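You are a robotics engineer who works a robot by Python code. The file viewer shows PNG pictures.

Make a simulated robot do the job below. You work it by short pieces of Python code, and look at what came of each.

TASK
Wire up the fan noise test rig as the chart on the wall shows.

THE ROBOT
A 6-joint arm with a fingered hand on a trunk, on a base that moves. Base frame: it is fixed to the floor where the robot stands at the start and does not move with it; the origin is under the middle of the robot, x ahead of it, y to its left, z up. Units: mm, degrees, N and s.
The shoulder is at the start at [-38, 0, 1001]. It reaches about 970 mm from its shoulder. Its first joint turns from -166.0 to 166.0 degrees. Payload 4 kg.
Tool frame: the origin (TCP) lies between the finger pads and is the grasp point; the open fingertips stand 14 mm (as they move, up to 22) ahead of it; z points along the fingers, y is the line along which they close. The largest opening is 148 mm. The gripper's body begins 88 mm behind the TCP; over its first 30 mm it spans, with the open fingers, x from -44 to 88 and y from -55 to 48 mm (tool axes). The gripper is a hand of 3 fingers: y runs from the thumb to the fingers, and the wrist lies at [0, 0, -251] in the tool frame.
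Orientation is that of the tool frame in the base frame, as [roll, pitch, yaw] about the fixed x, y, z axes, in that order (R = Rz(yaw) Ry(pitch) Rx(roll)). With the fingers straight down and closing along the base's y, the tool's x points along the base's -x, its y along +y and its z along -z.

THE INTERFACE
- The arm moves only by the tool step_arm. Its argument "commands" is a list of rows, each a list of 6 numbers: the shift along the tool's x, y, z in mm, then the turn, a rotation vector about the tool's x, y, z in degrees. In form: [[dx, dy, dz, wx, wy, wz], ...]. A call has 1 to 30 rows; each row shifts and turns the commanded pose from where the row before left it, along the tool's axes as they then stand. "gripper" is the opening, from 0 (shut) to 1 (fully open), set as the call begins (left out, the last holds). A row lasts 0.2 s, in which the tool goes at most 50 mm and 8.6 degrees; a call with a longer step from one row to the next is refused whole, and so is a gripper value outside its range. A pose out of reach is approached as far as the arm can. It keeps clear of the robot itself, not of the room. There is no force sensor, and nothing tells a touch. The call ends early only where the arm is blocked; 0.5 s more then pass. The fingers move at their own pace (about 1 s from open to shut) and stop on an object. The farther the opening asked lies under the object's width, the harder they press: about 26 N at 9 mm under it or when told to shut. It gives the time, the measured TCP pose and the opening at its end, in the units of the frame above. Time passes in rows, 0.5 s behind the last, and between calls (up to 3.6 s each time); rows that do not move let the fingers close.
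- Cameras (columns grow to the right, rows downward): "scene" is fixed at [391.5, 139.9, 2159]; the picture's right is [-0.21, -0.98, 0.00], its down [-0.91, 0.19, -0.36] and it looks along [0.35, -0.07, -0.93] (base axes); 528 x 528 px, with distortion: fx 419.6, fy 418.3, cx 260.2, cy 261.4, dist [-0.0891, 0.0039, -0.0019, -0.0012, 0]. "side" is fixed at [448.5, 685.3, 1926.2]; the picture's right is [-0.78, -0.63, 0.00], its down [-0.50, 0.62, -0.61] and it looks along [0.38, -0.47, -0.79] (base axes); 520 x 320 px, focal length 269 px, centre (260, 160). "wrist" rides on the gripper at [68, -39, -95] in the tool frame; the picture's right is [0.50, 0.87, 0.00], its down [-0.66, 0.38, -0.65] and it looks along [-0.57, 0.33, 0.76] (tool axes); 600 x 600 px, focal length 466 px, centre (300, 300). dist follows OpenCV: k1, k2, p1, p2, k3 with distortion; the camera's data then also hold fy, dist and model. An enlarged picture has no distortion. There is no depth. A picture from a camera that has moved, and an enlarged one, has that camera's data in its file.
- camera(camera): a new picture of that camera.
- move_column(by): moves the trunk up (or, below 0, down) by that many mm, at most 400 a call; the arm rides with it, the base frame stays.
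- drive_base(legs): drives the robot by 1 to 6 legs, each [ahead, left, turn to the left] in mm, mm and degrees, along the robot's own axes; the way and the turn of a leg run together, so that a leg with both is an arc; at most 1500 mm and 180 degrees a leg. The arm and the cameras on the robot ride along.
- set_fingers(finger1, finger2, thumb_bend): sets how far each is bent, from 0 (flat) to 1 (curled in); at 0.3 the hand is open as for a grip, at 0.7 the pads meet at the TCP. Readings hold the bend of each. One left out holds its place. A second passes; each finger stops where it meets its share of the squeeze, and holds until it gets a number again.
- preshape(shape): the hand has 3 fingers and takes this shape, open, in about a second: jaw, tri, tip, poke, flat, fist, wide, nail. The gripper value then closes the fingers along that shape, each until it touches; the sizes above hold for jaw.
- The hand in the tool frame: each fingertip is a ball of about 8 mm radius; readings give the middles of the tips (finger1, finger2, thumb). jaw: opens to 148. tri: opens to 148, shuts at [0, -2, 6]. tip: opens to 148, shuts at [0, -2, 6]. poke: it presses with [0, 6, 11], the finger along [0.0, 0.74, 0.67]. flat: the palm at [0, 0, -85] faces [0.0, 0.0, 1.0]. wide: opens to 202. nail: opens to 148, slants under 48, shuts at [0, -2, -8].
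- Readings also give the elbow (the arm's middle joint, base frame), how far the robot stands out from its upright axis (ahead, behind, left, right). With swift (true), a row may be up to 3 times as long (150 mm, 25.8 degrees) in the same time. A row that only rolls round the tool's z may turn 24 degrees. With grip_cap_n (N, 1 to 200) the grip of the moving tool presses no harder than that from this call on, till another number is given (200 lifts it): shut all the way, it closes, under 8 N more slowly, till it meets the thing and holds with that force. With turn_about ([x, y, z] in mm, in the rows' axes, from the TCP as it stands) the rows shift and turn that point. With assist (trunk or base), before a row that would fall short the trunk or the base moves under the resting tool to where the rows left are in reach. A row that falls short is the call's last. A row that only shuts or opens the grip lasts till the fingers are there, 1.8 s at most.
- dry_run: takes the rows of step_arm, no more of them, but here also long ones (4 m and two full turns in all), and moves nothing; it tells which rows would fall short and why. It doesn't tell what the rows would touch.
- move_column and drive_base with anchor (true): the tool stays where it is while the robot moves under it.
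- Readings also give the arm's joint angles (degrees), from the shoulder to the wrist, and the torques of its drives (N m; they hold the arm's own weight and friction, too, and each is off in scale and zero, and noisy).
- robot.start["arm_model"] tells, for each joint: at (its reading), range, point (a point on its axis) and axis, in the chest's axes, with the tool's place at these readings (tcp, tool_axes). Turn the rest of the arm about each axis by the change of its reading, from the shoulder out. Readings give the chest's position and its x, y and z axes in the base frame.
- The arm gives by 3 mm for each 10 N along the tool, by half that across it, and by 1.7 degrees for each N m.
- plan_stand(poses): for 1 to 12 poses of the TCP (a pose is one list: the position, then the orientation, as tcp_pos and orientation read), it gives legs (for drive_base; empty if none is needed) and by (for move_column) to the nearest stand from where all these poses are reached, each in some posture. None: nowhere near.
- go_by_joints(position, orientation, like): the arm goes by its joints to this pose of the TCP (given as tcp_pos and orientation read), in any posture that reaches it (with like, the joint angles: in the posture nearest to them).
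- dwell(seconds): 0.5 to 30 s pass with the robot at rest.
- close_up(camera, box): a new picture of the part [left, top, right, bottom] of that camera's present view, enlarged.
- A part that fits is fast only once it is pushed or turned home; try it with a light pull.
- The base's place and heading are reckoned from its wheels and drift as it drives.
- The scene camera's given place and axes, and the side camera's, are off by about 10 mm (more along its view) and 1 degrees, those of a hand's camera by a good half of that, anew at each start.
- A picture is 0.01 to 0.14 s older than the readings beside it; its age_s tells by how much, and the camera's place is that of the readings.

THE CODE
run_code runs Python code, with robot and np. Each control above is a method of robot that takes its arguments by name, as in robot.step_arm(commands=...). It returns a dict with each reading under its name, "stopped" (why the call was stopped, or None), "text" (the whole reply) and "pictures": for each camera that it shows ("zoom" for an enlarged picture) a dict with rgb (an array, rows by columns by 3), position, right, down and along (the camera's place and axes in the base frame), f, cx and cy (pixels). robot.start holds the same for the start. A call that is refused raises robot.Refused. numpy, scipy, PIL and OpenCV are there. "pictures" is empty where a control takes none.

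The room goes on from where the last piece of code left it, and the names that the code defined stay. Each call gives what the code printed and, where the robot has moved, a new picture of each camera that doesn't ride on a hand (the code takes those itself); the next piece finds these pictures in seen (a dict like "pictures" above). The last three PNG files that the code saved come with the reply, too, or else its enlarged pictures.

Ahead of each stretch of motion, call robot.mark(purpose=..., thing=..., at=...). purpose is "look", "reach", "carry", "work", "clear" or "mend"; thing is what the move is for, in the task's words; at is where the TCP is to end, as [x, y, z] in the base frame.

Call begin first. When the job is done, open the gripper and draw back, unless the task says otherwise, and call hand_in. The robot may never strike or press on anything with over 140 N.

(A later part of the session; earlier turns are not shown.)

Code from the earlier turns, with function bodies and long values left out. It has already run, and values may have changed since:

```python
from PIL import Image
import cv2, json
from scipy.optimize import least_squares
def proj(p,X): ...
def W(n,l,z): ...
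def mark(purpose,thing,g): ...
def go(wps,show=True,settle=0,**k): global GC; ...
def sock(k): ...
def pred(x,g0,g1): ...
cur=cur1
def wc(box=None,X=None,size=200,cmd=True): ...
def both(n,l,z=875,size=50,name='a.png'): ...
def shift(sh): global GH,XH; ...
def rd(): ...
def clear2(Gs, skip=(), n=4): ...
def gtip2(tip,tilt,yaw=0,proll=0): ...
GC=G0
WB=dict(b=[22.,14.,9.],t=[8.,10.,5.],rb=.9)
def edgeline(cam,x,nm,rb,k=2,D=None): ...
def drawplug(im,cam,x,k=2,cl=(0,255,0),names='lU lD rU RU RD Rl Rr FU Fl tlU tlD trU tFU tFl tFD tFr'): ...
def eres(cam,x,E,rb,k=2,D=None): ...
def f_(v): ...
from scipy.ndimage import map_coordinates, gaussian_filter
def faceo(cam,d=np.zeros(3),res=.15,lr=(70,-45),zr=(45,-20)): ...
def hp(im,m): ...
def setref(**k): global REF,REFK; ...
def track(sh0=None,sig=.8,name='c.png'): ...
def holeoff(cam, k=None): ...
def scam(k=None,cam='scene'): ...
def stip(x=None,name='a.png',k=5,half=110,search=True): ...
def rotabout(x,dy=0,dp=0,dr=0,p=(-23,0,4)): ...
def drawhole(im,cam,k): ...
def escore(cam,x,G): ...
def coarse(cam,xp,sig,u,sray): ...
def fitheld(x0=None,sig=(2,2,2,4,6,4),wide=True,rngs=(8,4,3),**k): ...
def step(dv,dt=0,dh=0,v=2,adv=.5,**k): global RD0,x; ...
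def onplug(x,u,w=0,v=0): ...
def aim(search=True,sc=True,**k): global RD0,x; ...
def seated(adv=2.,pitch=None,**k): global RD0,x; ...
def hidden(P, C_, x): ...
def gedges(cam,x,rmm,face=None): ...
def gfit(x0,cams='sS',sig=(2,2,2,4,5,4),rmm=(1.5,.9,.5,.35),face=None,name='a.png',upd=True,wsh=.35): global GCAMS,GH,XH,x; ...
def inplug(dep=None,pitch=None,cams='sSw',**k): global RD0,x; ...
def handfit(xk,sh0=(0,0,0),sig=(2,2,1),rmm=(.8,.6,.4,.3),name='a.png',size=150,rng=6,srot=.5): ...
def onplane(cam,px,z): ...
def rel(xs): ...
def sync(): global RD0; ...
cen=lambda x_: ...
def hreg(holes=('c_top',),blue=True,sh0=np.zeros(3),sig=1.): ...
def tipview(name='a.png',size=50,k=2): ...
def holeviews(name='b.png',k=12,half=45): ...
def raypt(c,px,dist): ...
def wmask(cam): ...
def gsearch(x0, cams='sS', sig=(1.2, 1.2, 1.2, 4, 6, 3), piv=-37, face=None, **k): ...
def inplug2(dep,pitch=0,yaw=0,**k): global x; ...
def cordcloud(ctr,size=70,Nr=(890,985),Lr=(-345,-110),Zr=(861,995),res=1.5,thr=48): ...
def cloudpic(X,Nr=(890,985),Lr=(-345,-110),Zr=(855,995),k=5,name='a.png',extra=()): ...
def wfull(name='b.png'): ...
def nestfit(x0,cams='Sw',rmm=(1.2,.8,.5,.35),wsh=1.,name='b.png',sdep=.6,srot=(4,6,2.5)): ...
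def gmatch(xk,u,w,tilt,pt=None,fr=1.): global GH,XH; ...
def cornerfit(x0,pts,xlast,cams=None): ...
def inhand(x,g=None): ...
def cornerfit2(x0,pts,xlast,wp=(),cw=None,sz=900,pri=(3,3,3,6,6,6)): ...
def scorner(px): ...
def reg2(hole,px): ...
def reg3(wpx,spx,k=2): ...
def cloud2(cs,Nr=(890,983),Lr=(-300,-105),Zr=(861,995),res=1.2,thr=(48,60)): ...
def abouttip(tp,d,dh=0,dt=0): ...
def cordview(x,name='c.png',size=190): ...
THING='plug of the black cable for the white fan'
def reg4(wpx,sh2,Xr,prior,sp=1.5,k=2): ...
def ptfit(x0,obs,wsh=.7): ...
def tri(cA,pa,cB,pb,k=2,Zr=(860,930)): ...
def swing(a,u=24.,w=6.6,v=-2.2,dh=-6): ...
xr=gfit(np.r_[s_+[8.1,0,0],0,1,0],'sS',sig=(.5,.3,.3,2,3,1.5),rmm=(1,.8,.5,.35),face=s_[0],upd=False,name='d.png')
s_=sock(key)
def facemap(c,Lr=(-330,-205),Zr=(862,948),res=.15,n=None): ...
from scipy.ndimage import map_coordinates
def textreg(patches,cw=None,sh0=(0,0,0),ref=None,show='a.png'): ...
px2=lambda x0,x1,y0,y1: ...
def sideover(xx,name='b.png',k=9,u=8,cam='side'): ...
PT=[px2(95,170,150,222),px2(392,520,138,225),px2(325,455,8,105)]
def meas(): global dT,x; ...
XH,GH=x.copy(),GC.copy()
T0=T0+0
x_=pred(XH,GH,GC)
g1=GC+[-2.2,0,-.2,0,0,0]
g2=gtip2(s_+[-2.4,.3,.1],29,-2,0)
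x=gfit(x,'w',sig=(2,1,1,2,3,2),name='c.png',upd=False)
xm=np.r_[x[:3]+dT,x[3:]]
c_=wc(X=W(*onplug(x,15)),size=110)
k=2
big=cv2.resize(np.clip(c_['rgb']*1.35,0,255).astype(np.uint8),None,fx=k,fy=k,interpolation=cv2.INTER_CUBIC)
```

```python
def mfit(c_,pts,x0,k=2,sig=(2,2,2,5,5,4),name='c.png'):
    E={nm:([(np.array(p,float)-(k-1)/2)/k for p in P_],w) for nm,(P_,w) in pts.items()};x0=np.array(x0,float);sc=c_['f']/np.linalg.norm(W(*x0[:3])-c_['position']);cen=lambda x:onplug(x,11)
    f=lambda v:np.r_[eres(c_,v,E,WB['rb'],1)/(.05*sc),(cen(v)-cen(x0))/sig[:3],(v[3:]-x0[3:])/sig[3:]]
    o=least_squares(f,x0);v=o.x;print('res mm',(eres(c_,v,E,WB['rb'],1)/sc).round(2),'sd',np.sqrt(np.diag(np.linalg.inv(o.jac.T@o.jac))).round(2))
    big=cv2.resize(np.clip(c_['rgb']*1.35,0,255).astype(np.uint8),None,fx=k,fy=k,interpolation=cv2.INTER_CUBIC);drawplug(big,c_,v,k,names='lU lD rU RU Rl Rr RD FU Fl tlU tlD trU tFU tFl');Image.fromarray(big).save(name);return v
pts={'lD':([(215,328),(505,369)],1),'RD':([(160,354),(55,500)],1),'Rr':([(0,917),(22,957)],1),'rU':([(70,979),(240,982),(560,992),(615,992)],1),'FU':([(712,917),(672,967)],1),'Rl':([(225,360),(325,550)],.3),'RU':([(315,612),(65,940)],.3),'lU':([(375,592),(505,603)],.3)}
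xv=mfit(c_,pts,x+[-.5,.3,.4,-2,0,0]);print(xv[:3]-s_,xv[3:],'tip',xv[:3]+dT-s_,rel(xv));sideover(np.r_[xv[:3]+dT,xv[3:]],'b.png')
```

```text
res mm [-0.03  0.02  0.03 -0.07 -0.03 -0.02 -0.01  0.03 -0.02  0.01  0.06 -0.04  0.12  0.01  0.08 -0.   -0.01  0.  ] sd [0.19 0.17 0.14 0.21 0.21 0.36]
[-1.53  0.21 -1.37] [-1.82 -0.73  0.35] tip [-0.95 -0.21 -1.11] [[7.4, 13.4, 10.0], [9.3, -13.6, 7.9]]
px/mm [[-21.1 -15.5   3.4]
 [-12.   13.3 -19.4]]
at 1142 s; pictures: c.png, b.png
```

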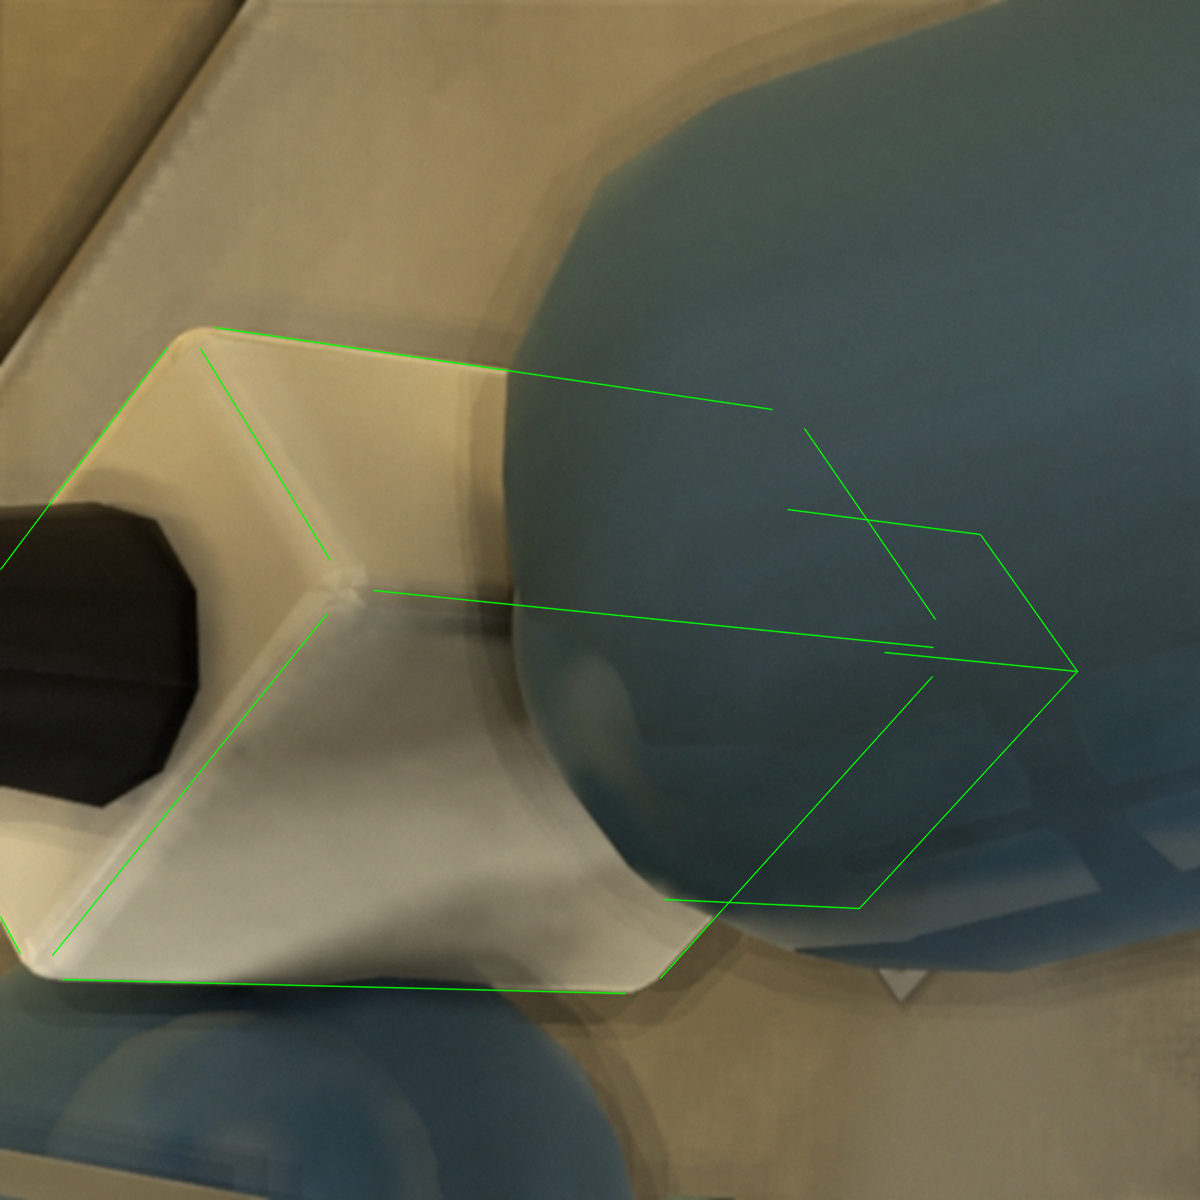

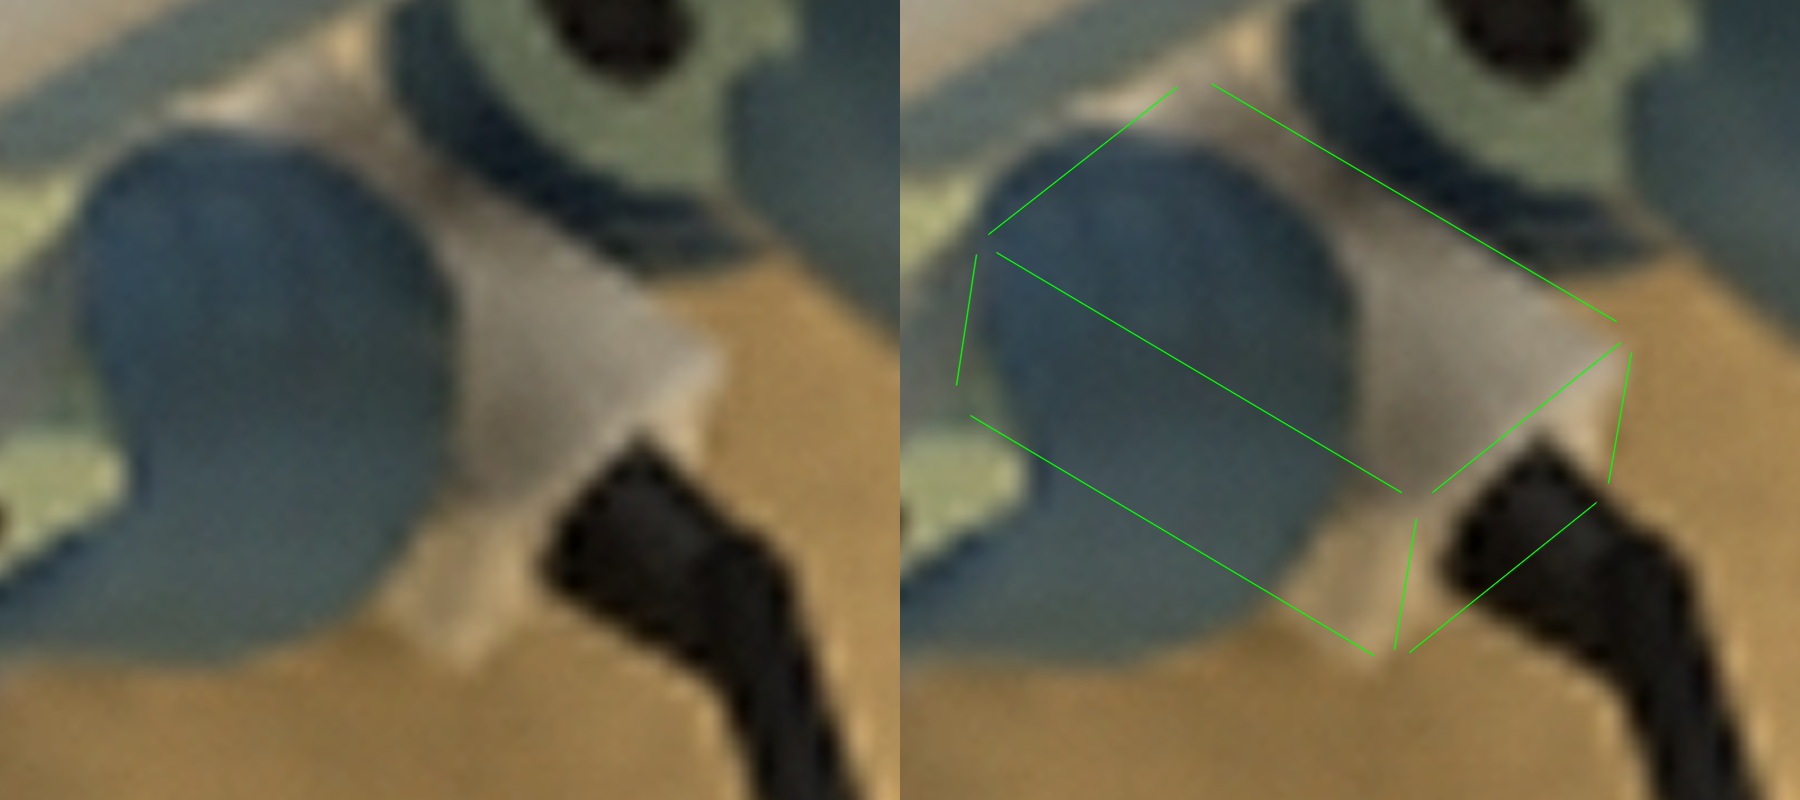

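```python
T0=T0-np.array([-.22,.28,-.01]);dT=dT+[-.22,.28,-.01]
XH,GH=xv.copy(),GC.copy();shift(dT);print(pred(XH,GH,GC)[:3]-s_)
def tdiff():
    global dT
    import io,contextlib
    with contextlib.redirect_stdout(io.StringIO()): A1,b1=textreg(PT,sh0=T0,show='d.png')
    dT=np.linalg.lstsq(A1,b1,rcond=None)[0]-T0;print('text diff',dT,'tip',pred(XH,GH,GC)[:3]+dT-s_)
def plugview(xx,name='c.png'):
    global c_
    c_=wc(X=W(*onplug(xx,15)),size=110);k=2;big=cv2.resize(np.clip(c_['rgb']*1.35,0,255).astype(np.uint8),None,fx=k,fy=k,interpolation=cv2.INTER_CUBIC);drawplug(big,c_,xx,k,names='lU lD rU RU Rl Rr RD FU Fl tlU tlD trU tFU tFl')
    poly=proj(c_,np.array([W(*(s_-dT+[0,a*5.5,b*3])) for a,b in ((1,1),(-1,1),(-1,-1),(1,-1))]))*k+.5;cv2.polylines(big,[poly.round().astype(np.int32)],True,(255,0,0),1,cv2.LINE_AA);Image.fromarray(big).save(name)
tdiff()
mark('work',THING,GC+[6,0,1,0,0,0])
go([GC+[.5,.1,1.15,0,0,0]],cmd=True,v=2,w=2,settle=1)
tdiff();plugview(pred(XH,GH,GC))
```

```text
[-1.17  0.07 -1.12]
text diff [-0.  0. -0.] tip [-1.18  0.07 -1.12]
t 1142.6 g [ 963.3  -280.91  907.24    2.07   29.2     1.5 ] err [-2.17 -2.32 -0.19 -0.08  0.2   0.18] q [ 25.7  23.8  74.2  26.9  46.8 -40.3] tips [[14.2, 5.6, -11.5], [-12.9, 4.8, -10.0]]
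text diff [-0.51  0.13 -0.18] tip [-1.19  0.3  -0.15]
at 1143 s; pictures: scene, side, d.png, c.png
```

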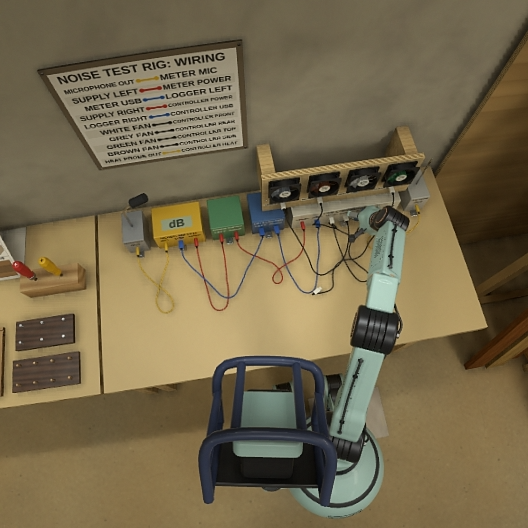

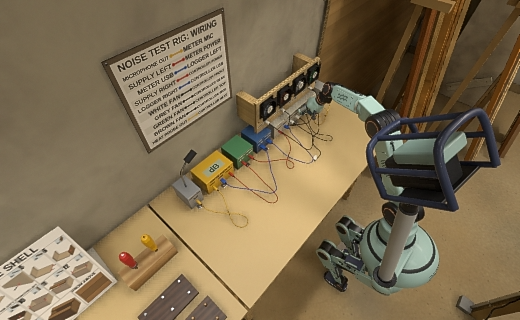

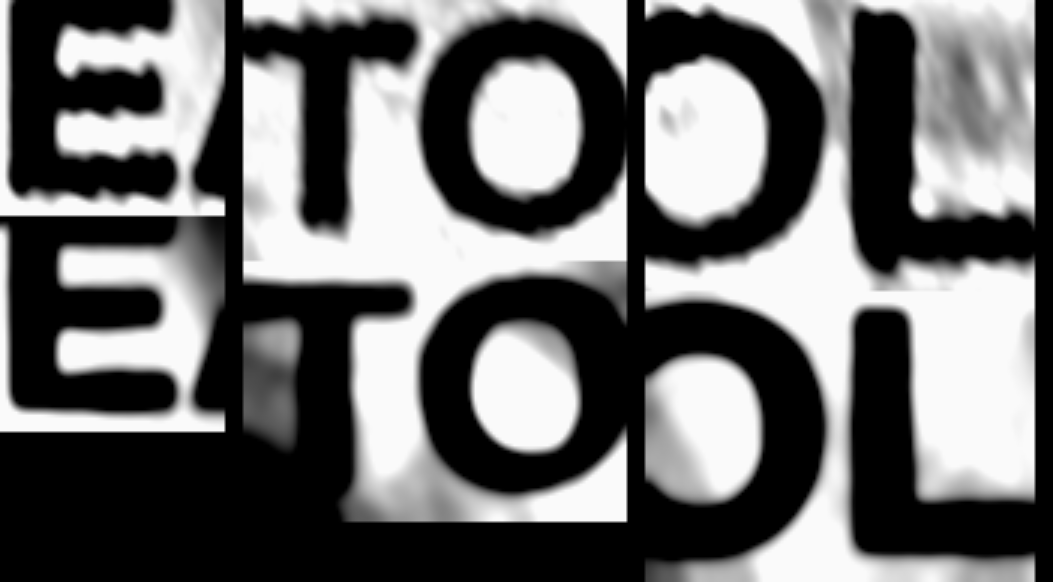

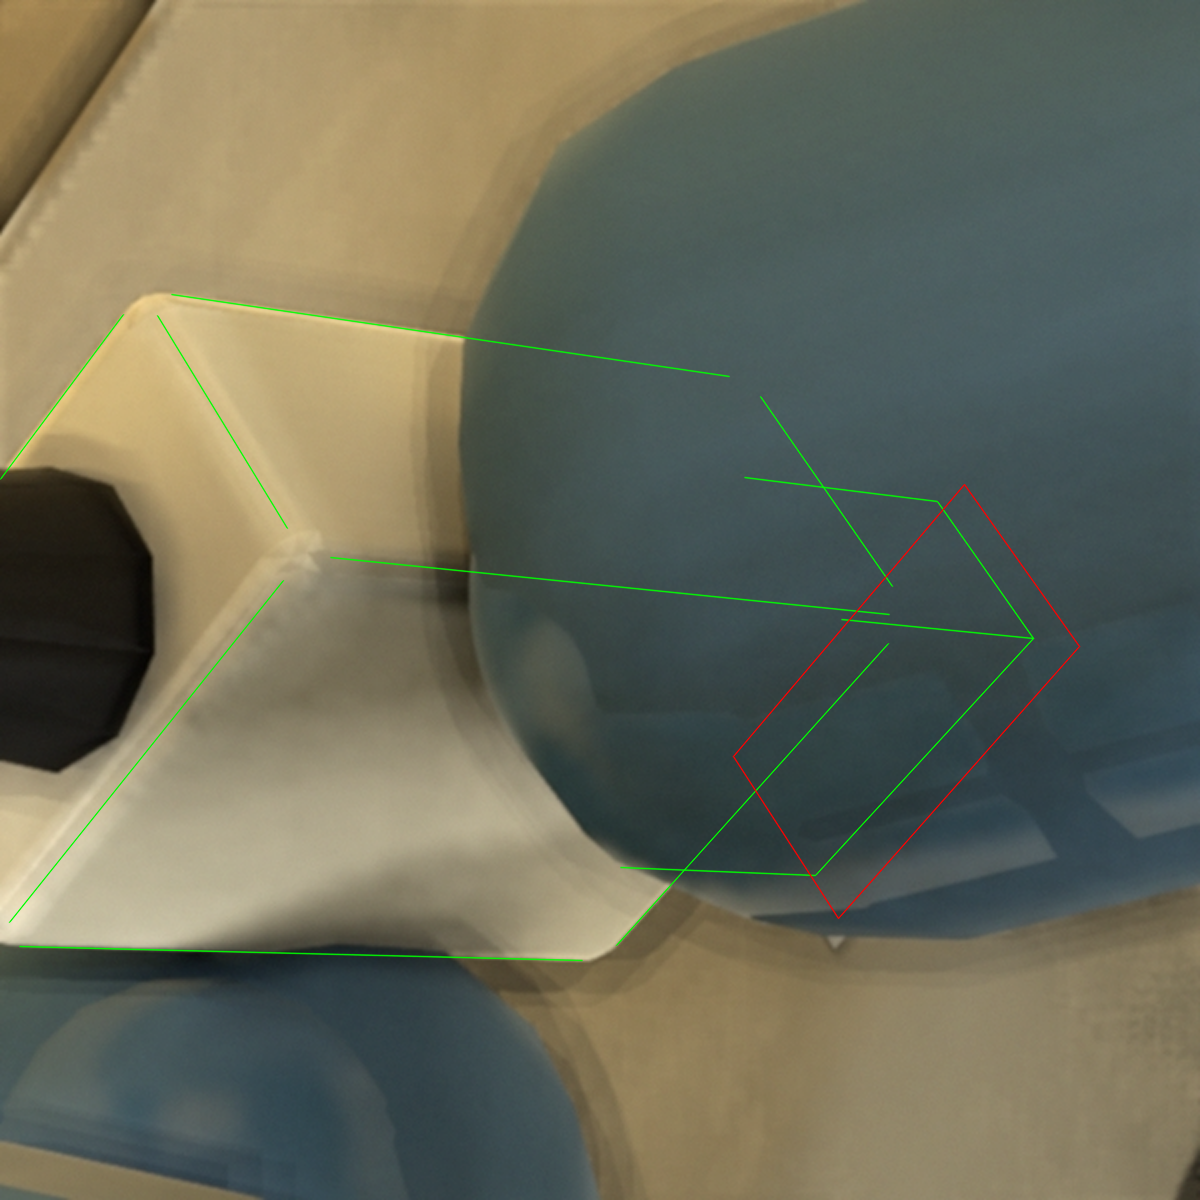

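```python
go([GC+[2.6,.05,.15,0,0,0]],cmd=True,v=2,w=2,settle=1)
tdiff();plugview(pred(XH,GH,GC))
```

```text
t 1143.3 g [ 965.22 -281.31  908.04    2.07   29.2     1.5 ] err [-2.85 -2.77  0.46 -0.08  0.2   0.18] q [ 25.6  24.2  73.5  26.7  47.1 -39.9] tips [[14.2, 5.6, -11.5], [-11.9, 5.6, -11.1]]
text diff [-1.01  0.08 -0.06] tip [0.92 0.3  0.13]
at 1143 s; pictures: scene, side, d.png, c.png
```

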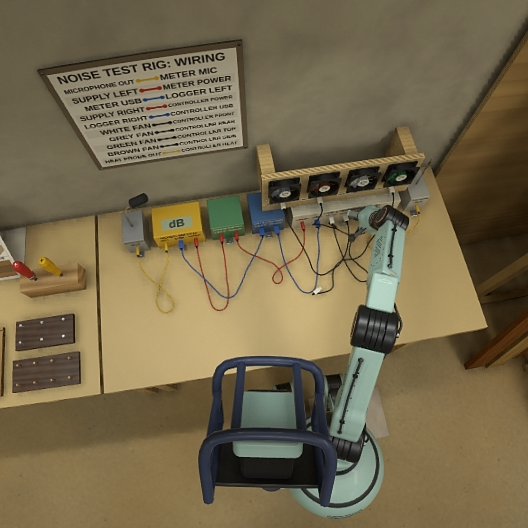

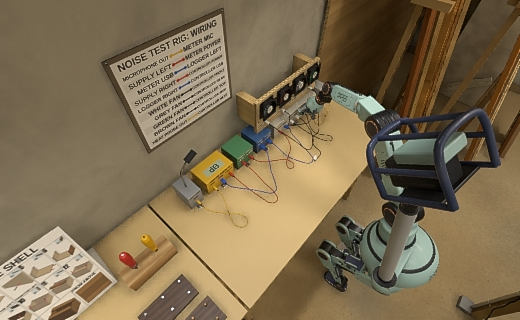

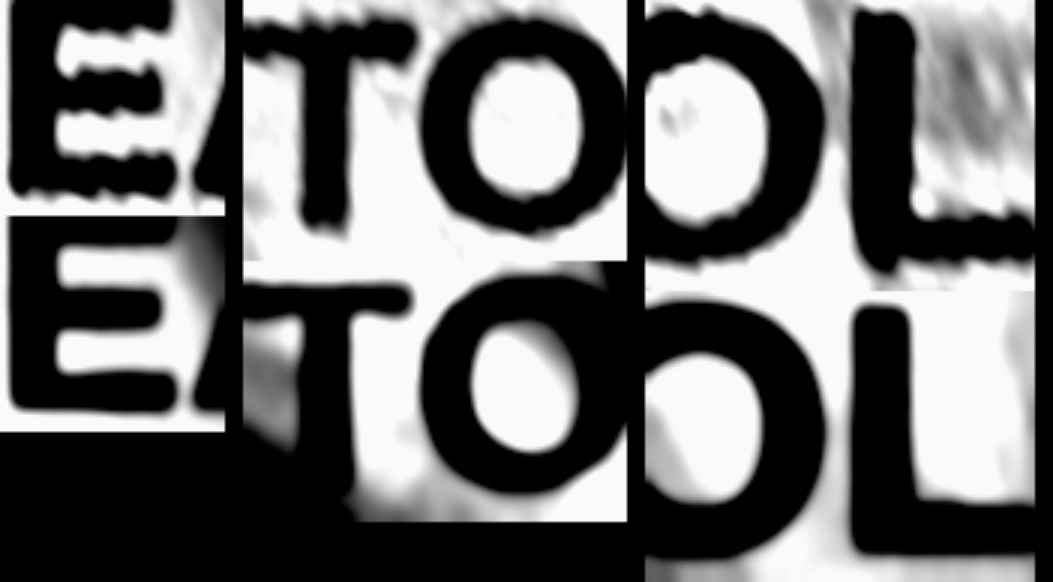

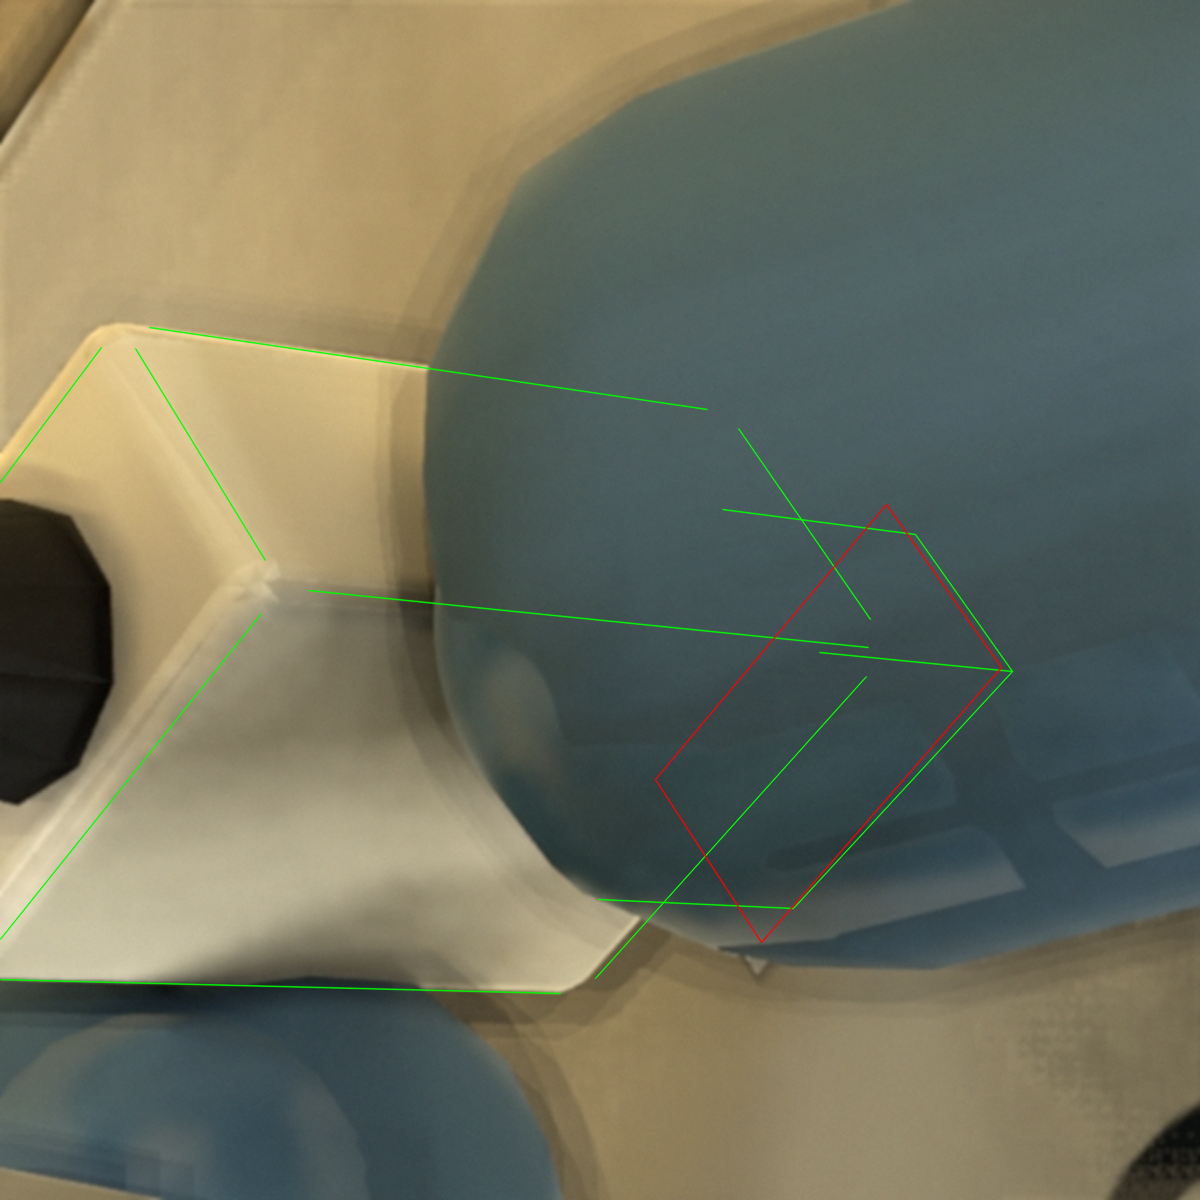

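```python
go([GC+[2.4,-.05,0,0,0,0]],cmd=True,v=2,w=2,settle=1)
tdiff()
def afit(x0,name='c.png',size=125):
    global c_
    c_=wc(X=W(*onplug(x0,13)),size=size);v=np.array(x0,float);x0=v.copy();sc=c_['f']/np.linalg.norm(W(*v[:3])-c_['position']);im=gaussian_filter(c_['rgb'].astype(float),(1,1,0));H_,W_=im.shape[:2]
    for r_ in (1.6,1.,.5,.3):
        E={}
        for nm in ('lD','RD','Rr','rU','FU'):
            a,b=edgeline(c_,v,nm,WB['rb'],1);d=(b-a)/np.linalg.norm(b-a);nv=np.array([-d[1],d[0]]);nv*=np.sign(nv@(a-proj(c_,W(*onplug(v,11)))));P_=[]
            for t_ in np.linspace(.03,.97,28):
                p=a+t_*(b-a)
                if not (4<p[0]<W_-4 and 4<p[1]<H_-4): continue
                ss=np.arange(-r_*sc-5,r_*sc+5,.25);pr=np.array([map_coordinates(im[...,ch],[p[1]+ss*nv[1],p[0]+ss*nv[0]],order=1,mode='nearest') for ch in range(3)]);g=-np.gradient(pr.sum(0));g[np.abs(ss)>r_*sc]=0;i=g.argmax()
                inn=pr[:,max(0,i-14)];out=pr[:,min(len(ss)-1,i+14)]
                if g[i]<2 or inn[0]<80 or inn[0]<inn[2]+8 or (nm!='rU' and nm!='Rr' and out[0]<55): continue
                P_.append(p+ss[i]*nv)
            if P_: E[nm]=(P_,min(1,(5/len(P_))**.5))
        def f(v):
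            r=eres(c_,v,E,WB['rb'],1)/(.05*sc);return np.r_[np.sign(r)*np.sqrt(np.log1p(r*r)),(onplug(v,11)-onplug(x0,11))/[1.5,.7,.7],(v[3:]-x0[3:])/[3,3,2]]
        o=least_squares(f,v);v=o.x
    k=2;big=cv2.resize(np.clip(c_['rgb']*1.35,0,255).astype(np.uint8),None,fx=k,fy=k,interpolation=cv2.INTER_CUBIC);drawplug(big,c_,v,k,names='lU lD rU RU Rl Rr RD FU Fl tlU tlD trU tFU tFl')
    for nm,(P_,_) in E.items():
        for p in P_: cv2.circle(big,tuple((p*k+.5).round().astype(int).tolist()),2,(255,0,255),-1)
    poly=proj(c_,np.array([W(*(s_-dT+[0,a*5.5,b*3])) for a,b in ((1,1),(-1,1),(-1,-1),(1,-1))]))*k+.5;cv2.polylines(big,[poly.round().astype(np.int32)],True,(255,0,0),1,cv2.LINE_AA);Image.fromarray(big).save(name)
    print('tip',v[:3]+dT-s_,'ypr',v[3:],{n_:len(e[0]) for n_,e in E.items()},rel(v));return v
xv=afit(pred(XH,GH,GC)+[-1.5,0,0,0,0,0])
```

```text
t 1144.0 g [ 968.56 -282.03  907.44    2.07   29.2     1.5 ] err [-1.91 -3.44 -0.14 -0.08  0.2   0.18] q [ 25.5  24.5  72.9  26.6  47.2 -39.7] tips [[14.2, 5.6, -11.5], [-12.9, 5.0, -10.4]]
text diff [-0.78  0.14 -0.4 ] tip [ 3.55  0.31 -0.22]
tip [0.66 0.78 0.45] ypr [-1.54  1.77  1.21] {'lD': 18, 'RD': 12, 'Rr': 3, 'rU': 17, 'FU': 7} [[10.8, 13.3, 10.0], [12.5, -13.8, 8.6]]
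at 1144 s; pictures: scene, side, d.png, c.png
```

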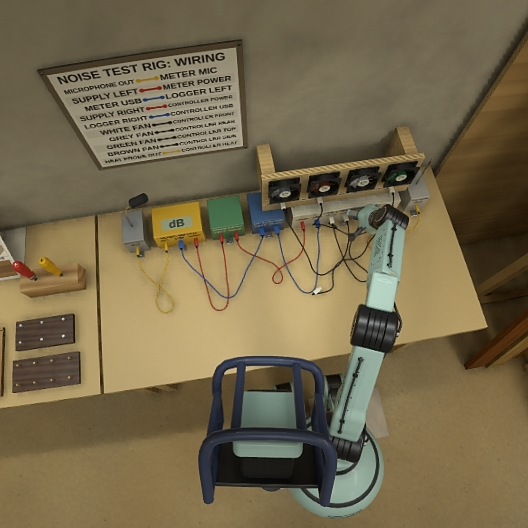

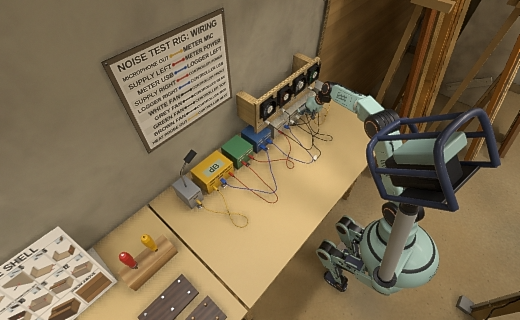

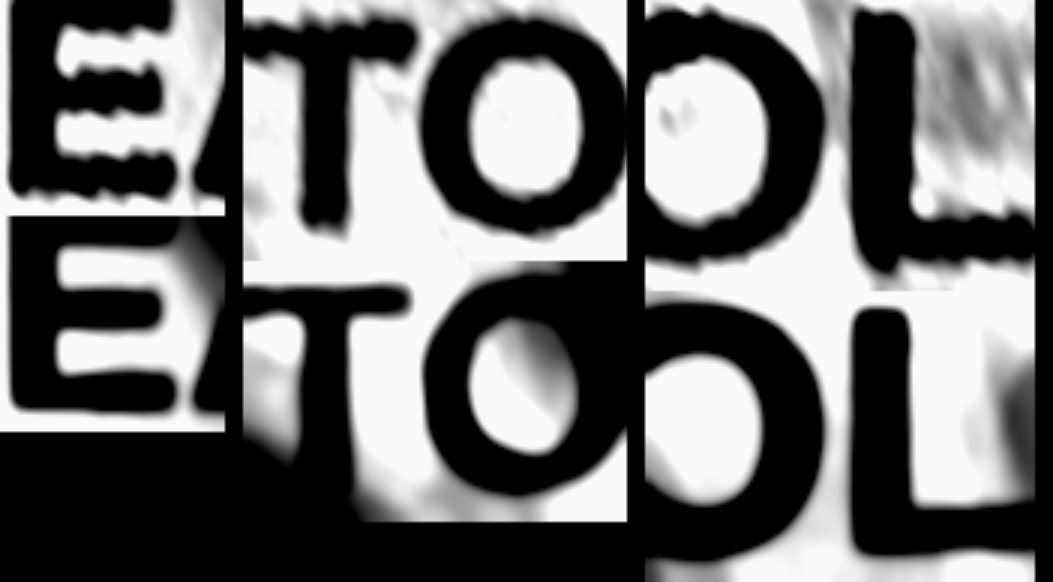

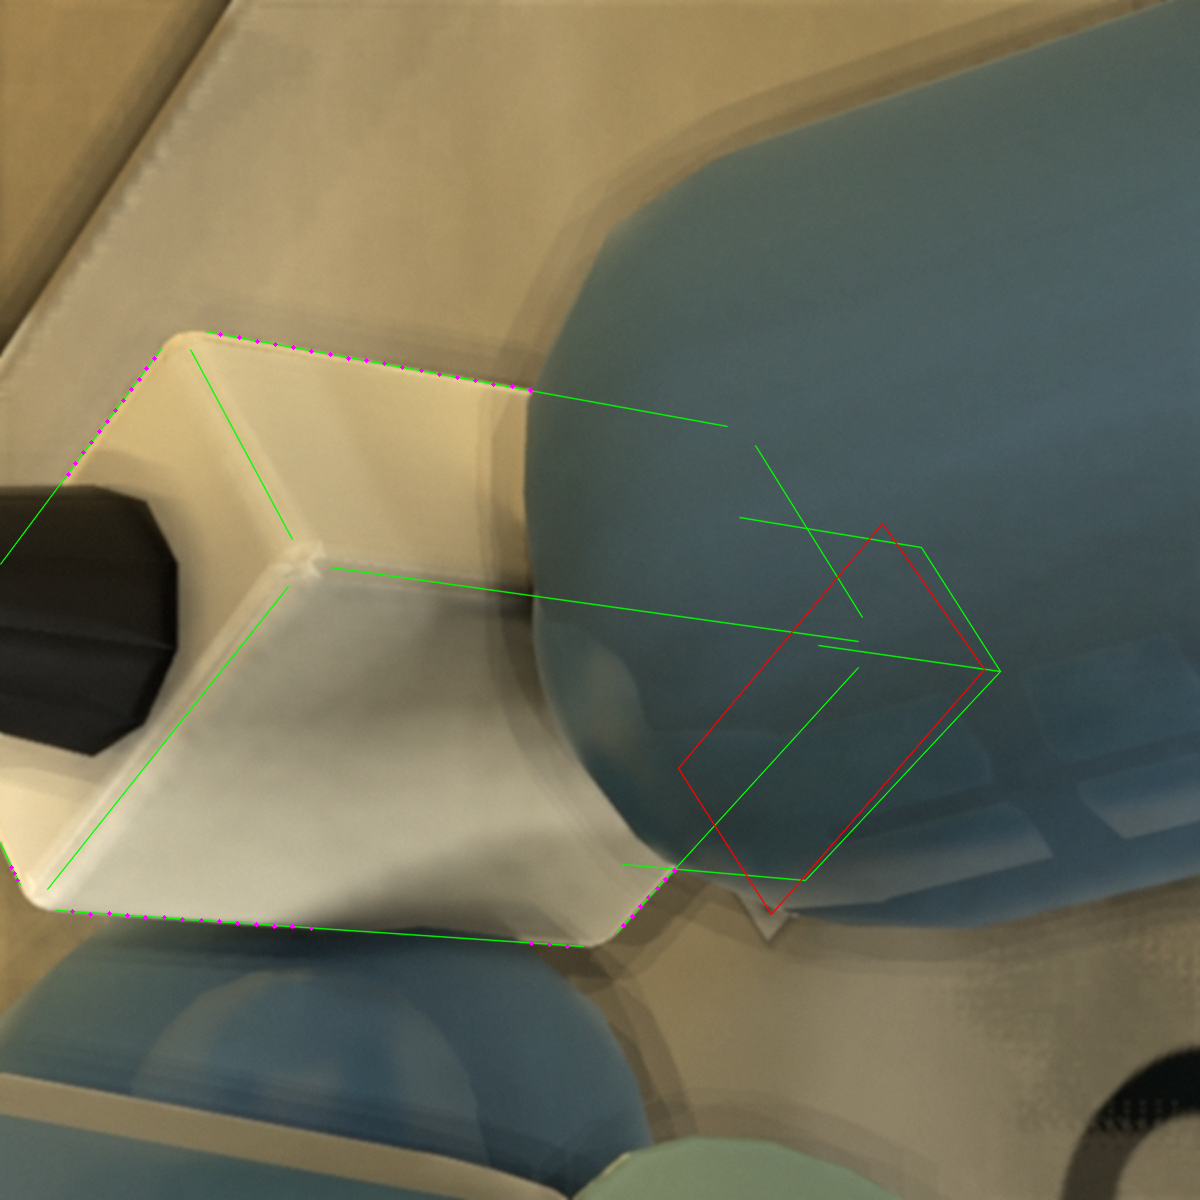

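```python
def afit2(x0,edges,size=150,sig=(2,2,2,3,3,3),name='a.png',rr=(1.6,1.,.5,.3)):
    c_=wc(X=W(*onplug(x0,11)),size=size);v=np.array(x0,float);x0=v.copy();sig=np.array(sig,float);sc=c_['f']/np.linalg.norm(W(*onplug(v,11))-c_['position']);im=gaussian_filter(c_['rgb'].astype(float),(1,1,0));H_,W_=im.shape[:2]
    for r_ in rr:
        E={}
        for nm in edges:
            a,b=edgeline(c_,v,nm,WB['rb'],1);d=(b-a)/np.linalg.norm(b-a);nv=np.array([-d[1],d[0]]);nv*=np.sign(nv@(a-proj(c_,W(*onplug(v,11)))));P_=[]
            for t_ in np.linspace(.03,.97,28):
                p=a+t_*(b-a)
                if not (4<p[0]<W_-4 and 4<p[1]<H_-4): continue
                ss=np.arange(-r_*sc-5,r_*sc+5,.25);pr=np.array([map_coordinates(im[...,ch],[p[1]+ss*nv[1],p[0]+ss*nv[0]],order=1,mode='nearest') for ch in range(3)]);g=-np.gradient(pr.sum(0));g[np.abs(ss)>r_*sc]=0;i=g.argmax()
                inn=pr[:,max(0,i-14)];out=pr[:,min(len(ss)-1,i+14)]
                if g[i]<2 or inn[0]<80 or inn[0]<inn[2]+8 or out[0]<35: continue
                P_.append(p+ss[i]*nv)
            if P_: E[nm]=(P_,min(1,(5/len(P_))**.5))
        def f(v):
            r=eres(c_,v,E,WB['rb'],1)/(.05*sc);return np.r_[np.sign(r)*np.sqrt(np.log1p(r*r)),(onplug(v,11)-onplug(x0,11))/sig[:3],(v[3:]-x0[3:])/sig[3:]]
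        o=least_squares(f,v);v=o.x
    k=2;big=cv2.resize(np.clip(c_['rgb']*1.35,0,255).astype(np.uint8),None,fx=k,fy=k,interpolation=cv2.INTER_CUBIC);drawplug(big,c_,v,k,names='lU lD rU RU Rl Rr RD FU Fl')
    for nm,(P_,_) in E.items():
        for p in P_: cv2.circle(big,tuple((p*k+.5).round().astype(int).tolist()),2,(255,0,255),-1)
    Image.fromarray(big).save(name);print({n_:len(e[0]) for n_,e in E.items()},'sd',np.sqrt(np.diag(np.linalg.inv(o.jac.T@o.jac))).round(2),'rms',(eres(c_,v,E,WB['rb'],1)/sc).std().round(3));return v
xr2=afit2(xr-np.r_[dT,0,0,0],('lD','RD','Rr','rU','FU','Fl'),sig=(4,4,4,3,3,3))
shr=onplug(xr,22)-onplug(xr2,22);print('xr',xr[:3]-sock('c_rear'),xr[3:],'xr2',xr2[3:],'hand shift',shr,'text',dT)
xv2=afit2(xv,('lD','RD','Rr','rU','FU'),size=125,sig=(4,4,4,5,5,5),name='c.png',rr=(.5,.3));print('tip',xv2[:3]+shr-s_,xv2[3:],'by text',xv2[:3]+dT-s_)
sideover(np.r_[xv[:3]+dT,xv[3:]],'b.png',u=20)
```

```text
{'lD': 28, 'RD': 12, 'Rr': 28, 'rU': 28, 'FU': 28, 'Fl': 28} sd [0.17 0.03 0.08 0.11 0.21 0.23] rms 0.006
xr [ 8.24 -0.08 -0.04] [ 0.22 -0.76 -2.05] xr2 [ 0.05 -1.57 -1.04] hand shift [ 0.14 -0.45 -0.39] text [-0.78  0.14 -0.4 ]
{'lD': 18, 'RD': 12, 'Rr': 25, 'rU': 12, 'FU': 7} sd [0.16 0.16 0.13 0.26 0.19 0.47] rms 0.007
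tip [1.57 0.22 0.47] [-1.49  1.76  1.26] by text [0.65 0.82 0.46]
px/mm [[-20.9 -15.5   3.3]
 [-11.9  13.2 -19.4]]
at 1144 s; pictures: a.png, c.png, b.png
```

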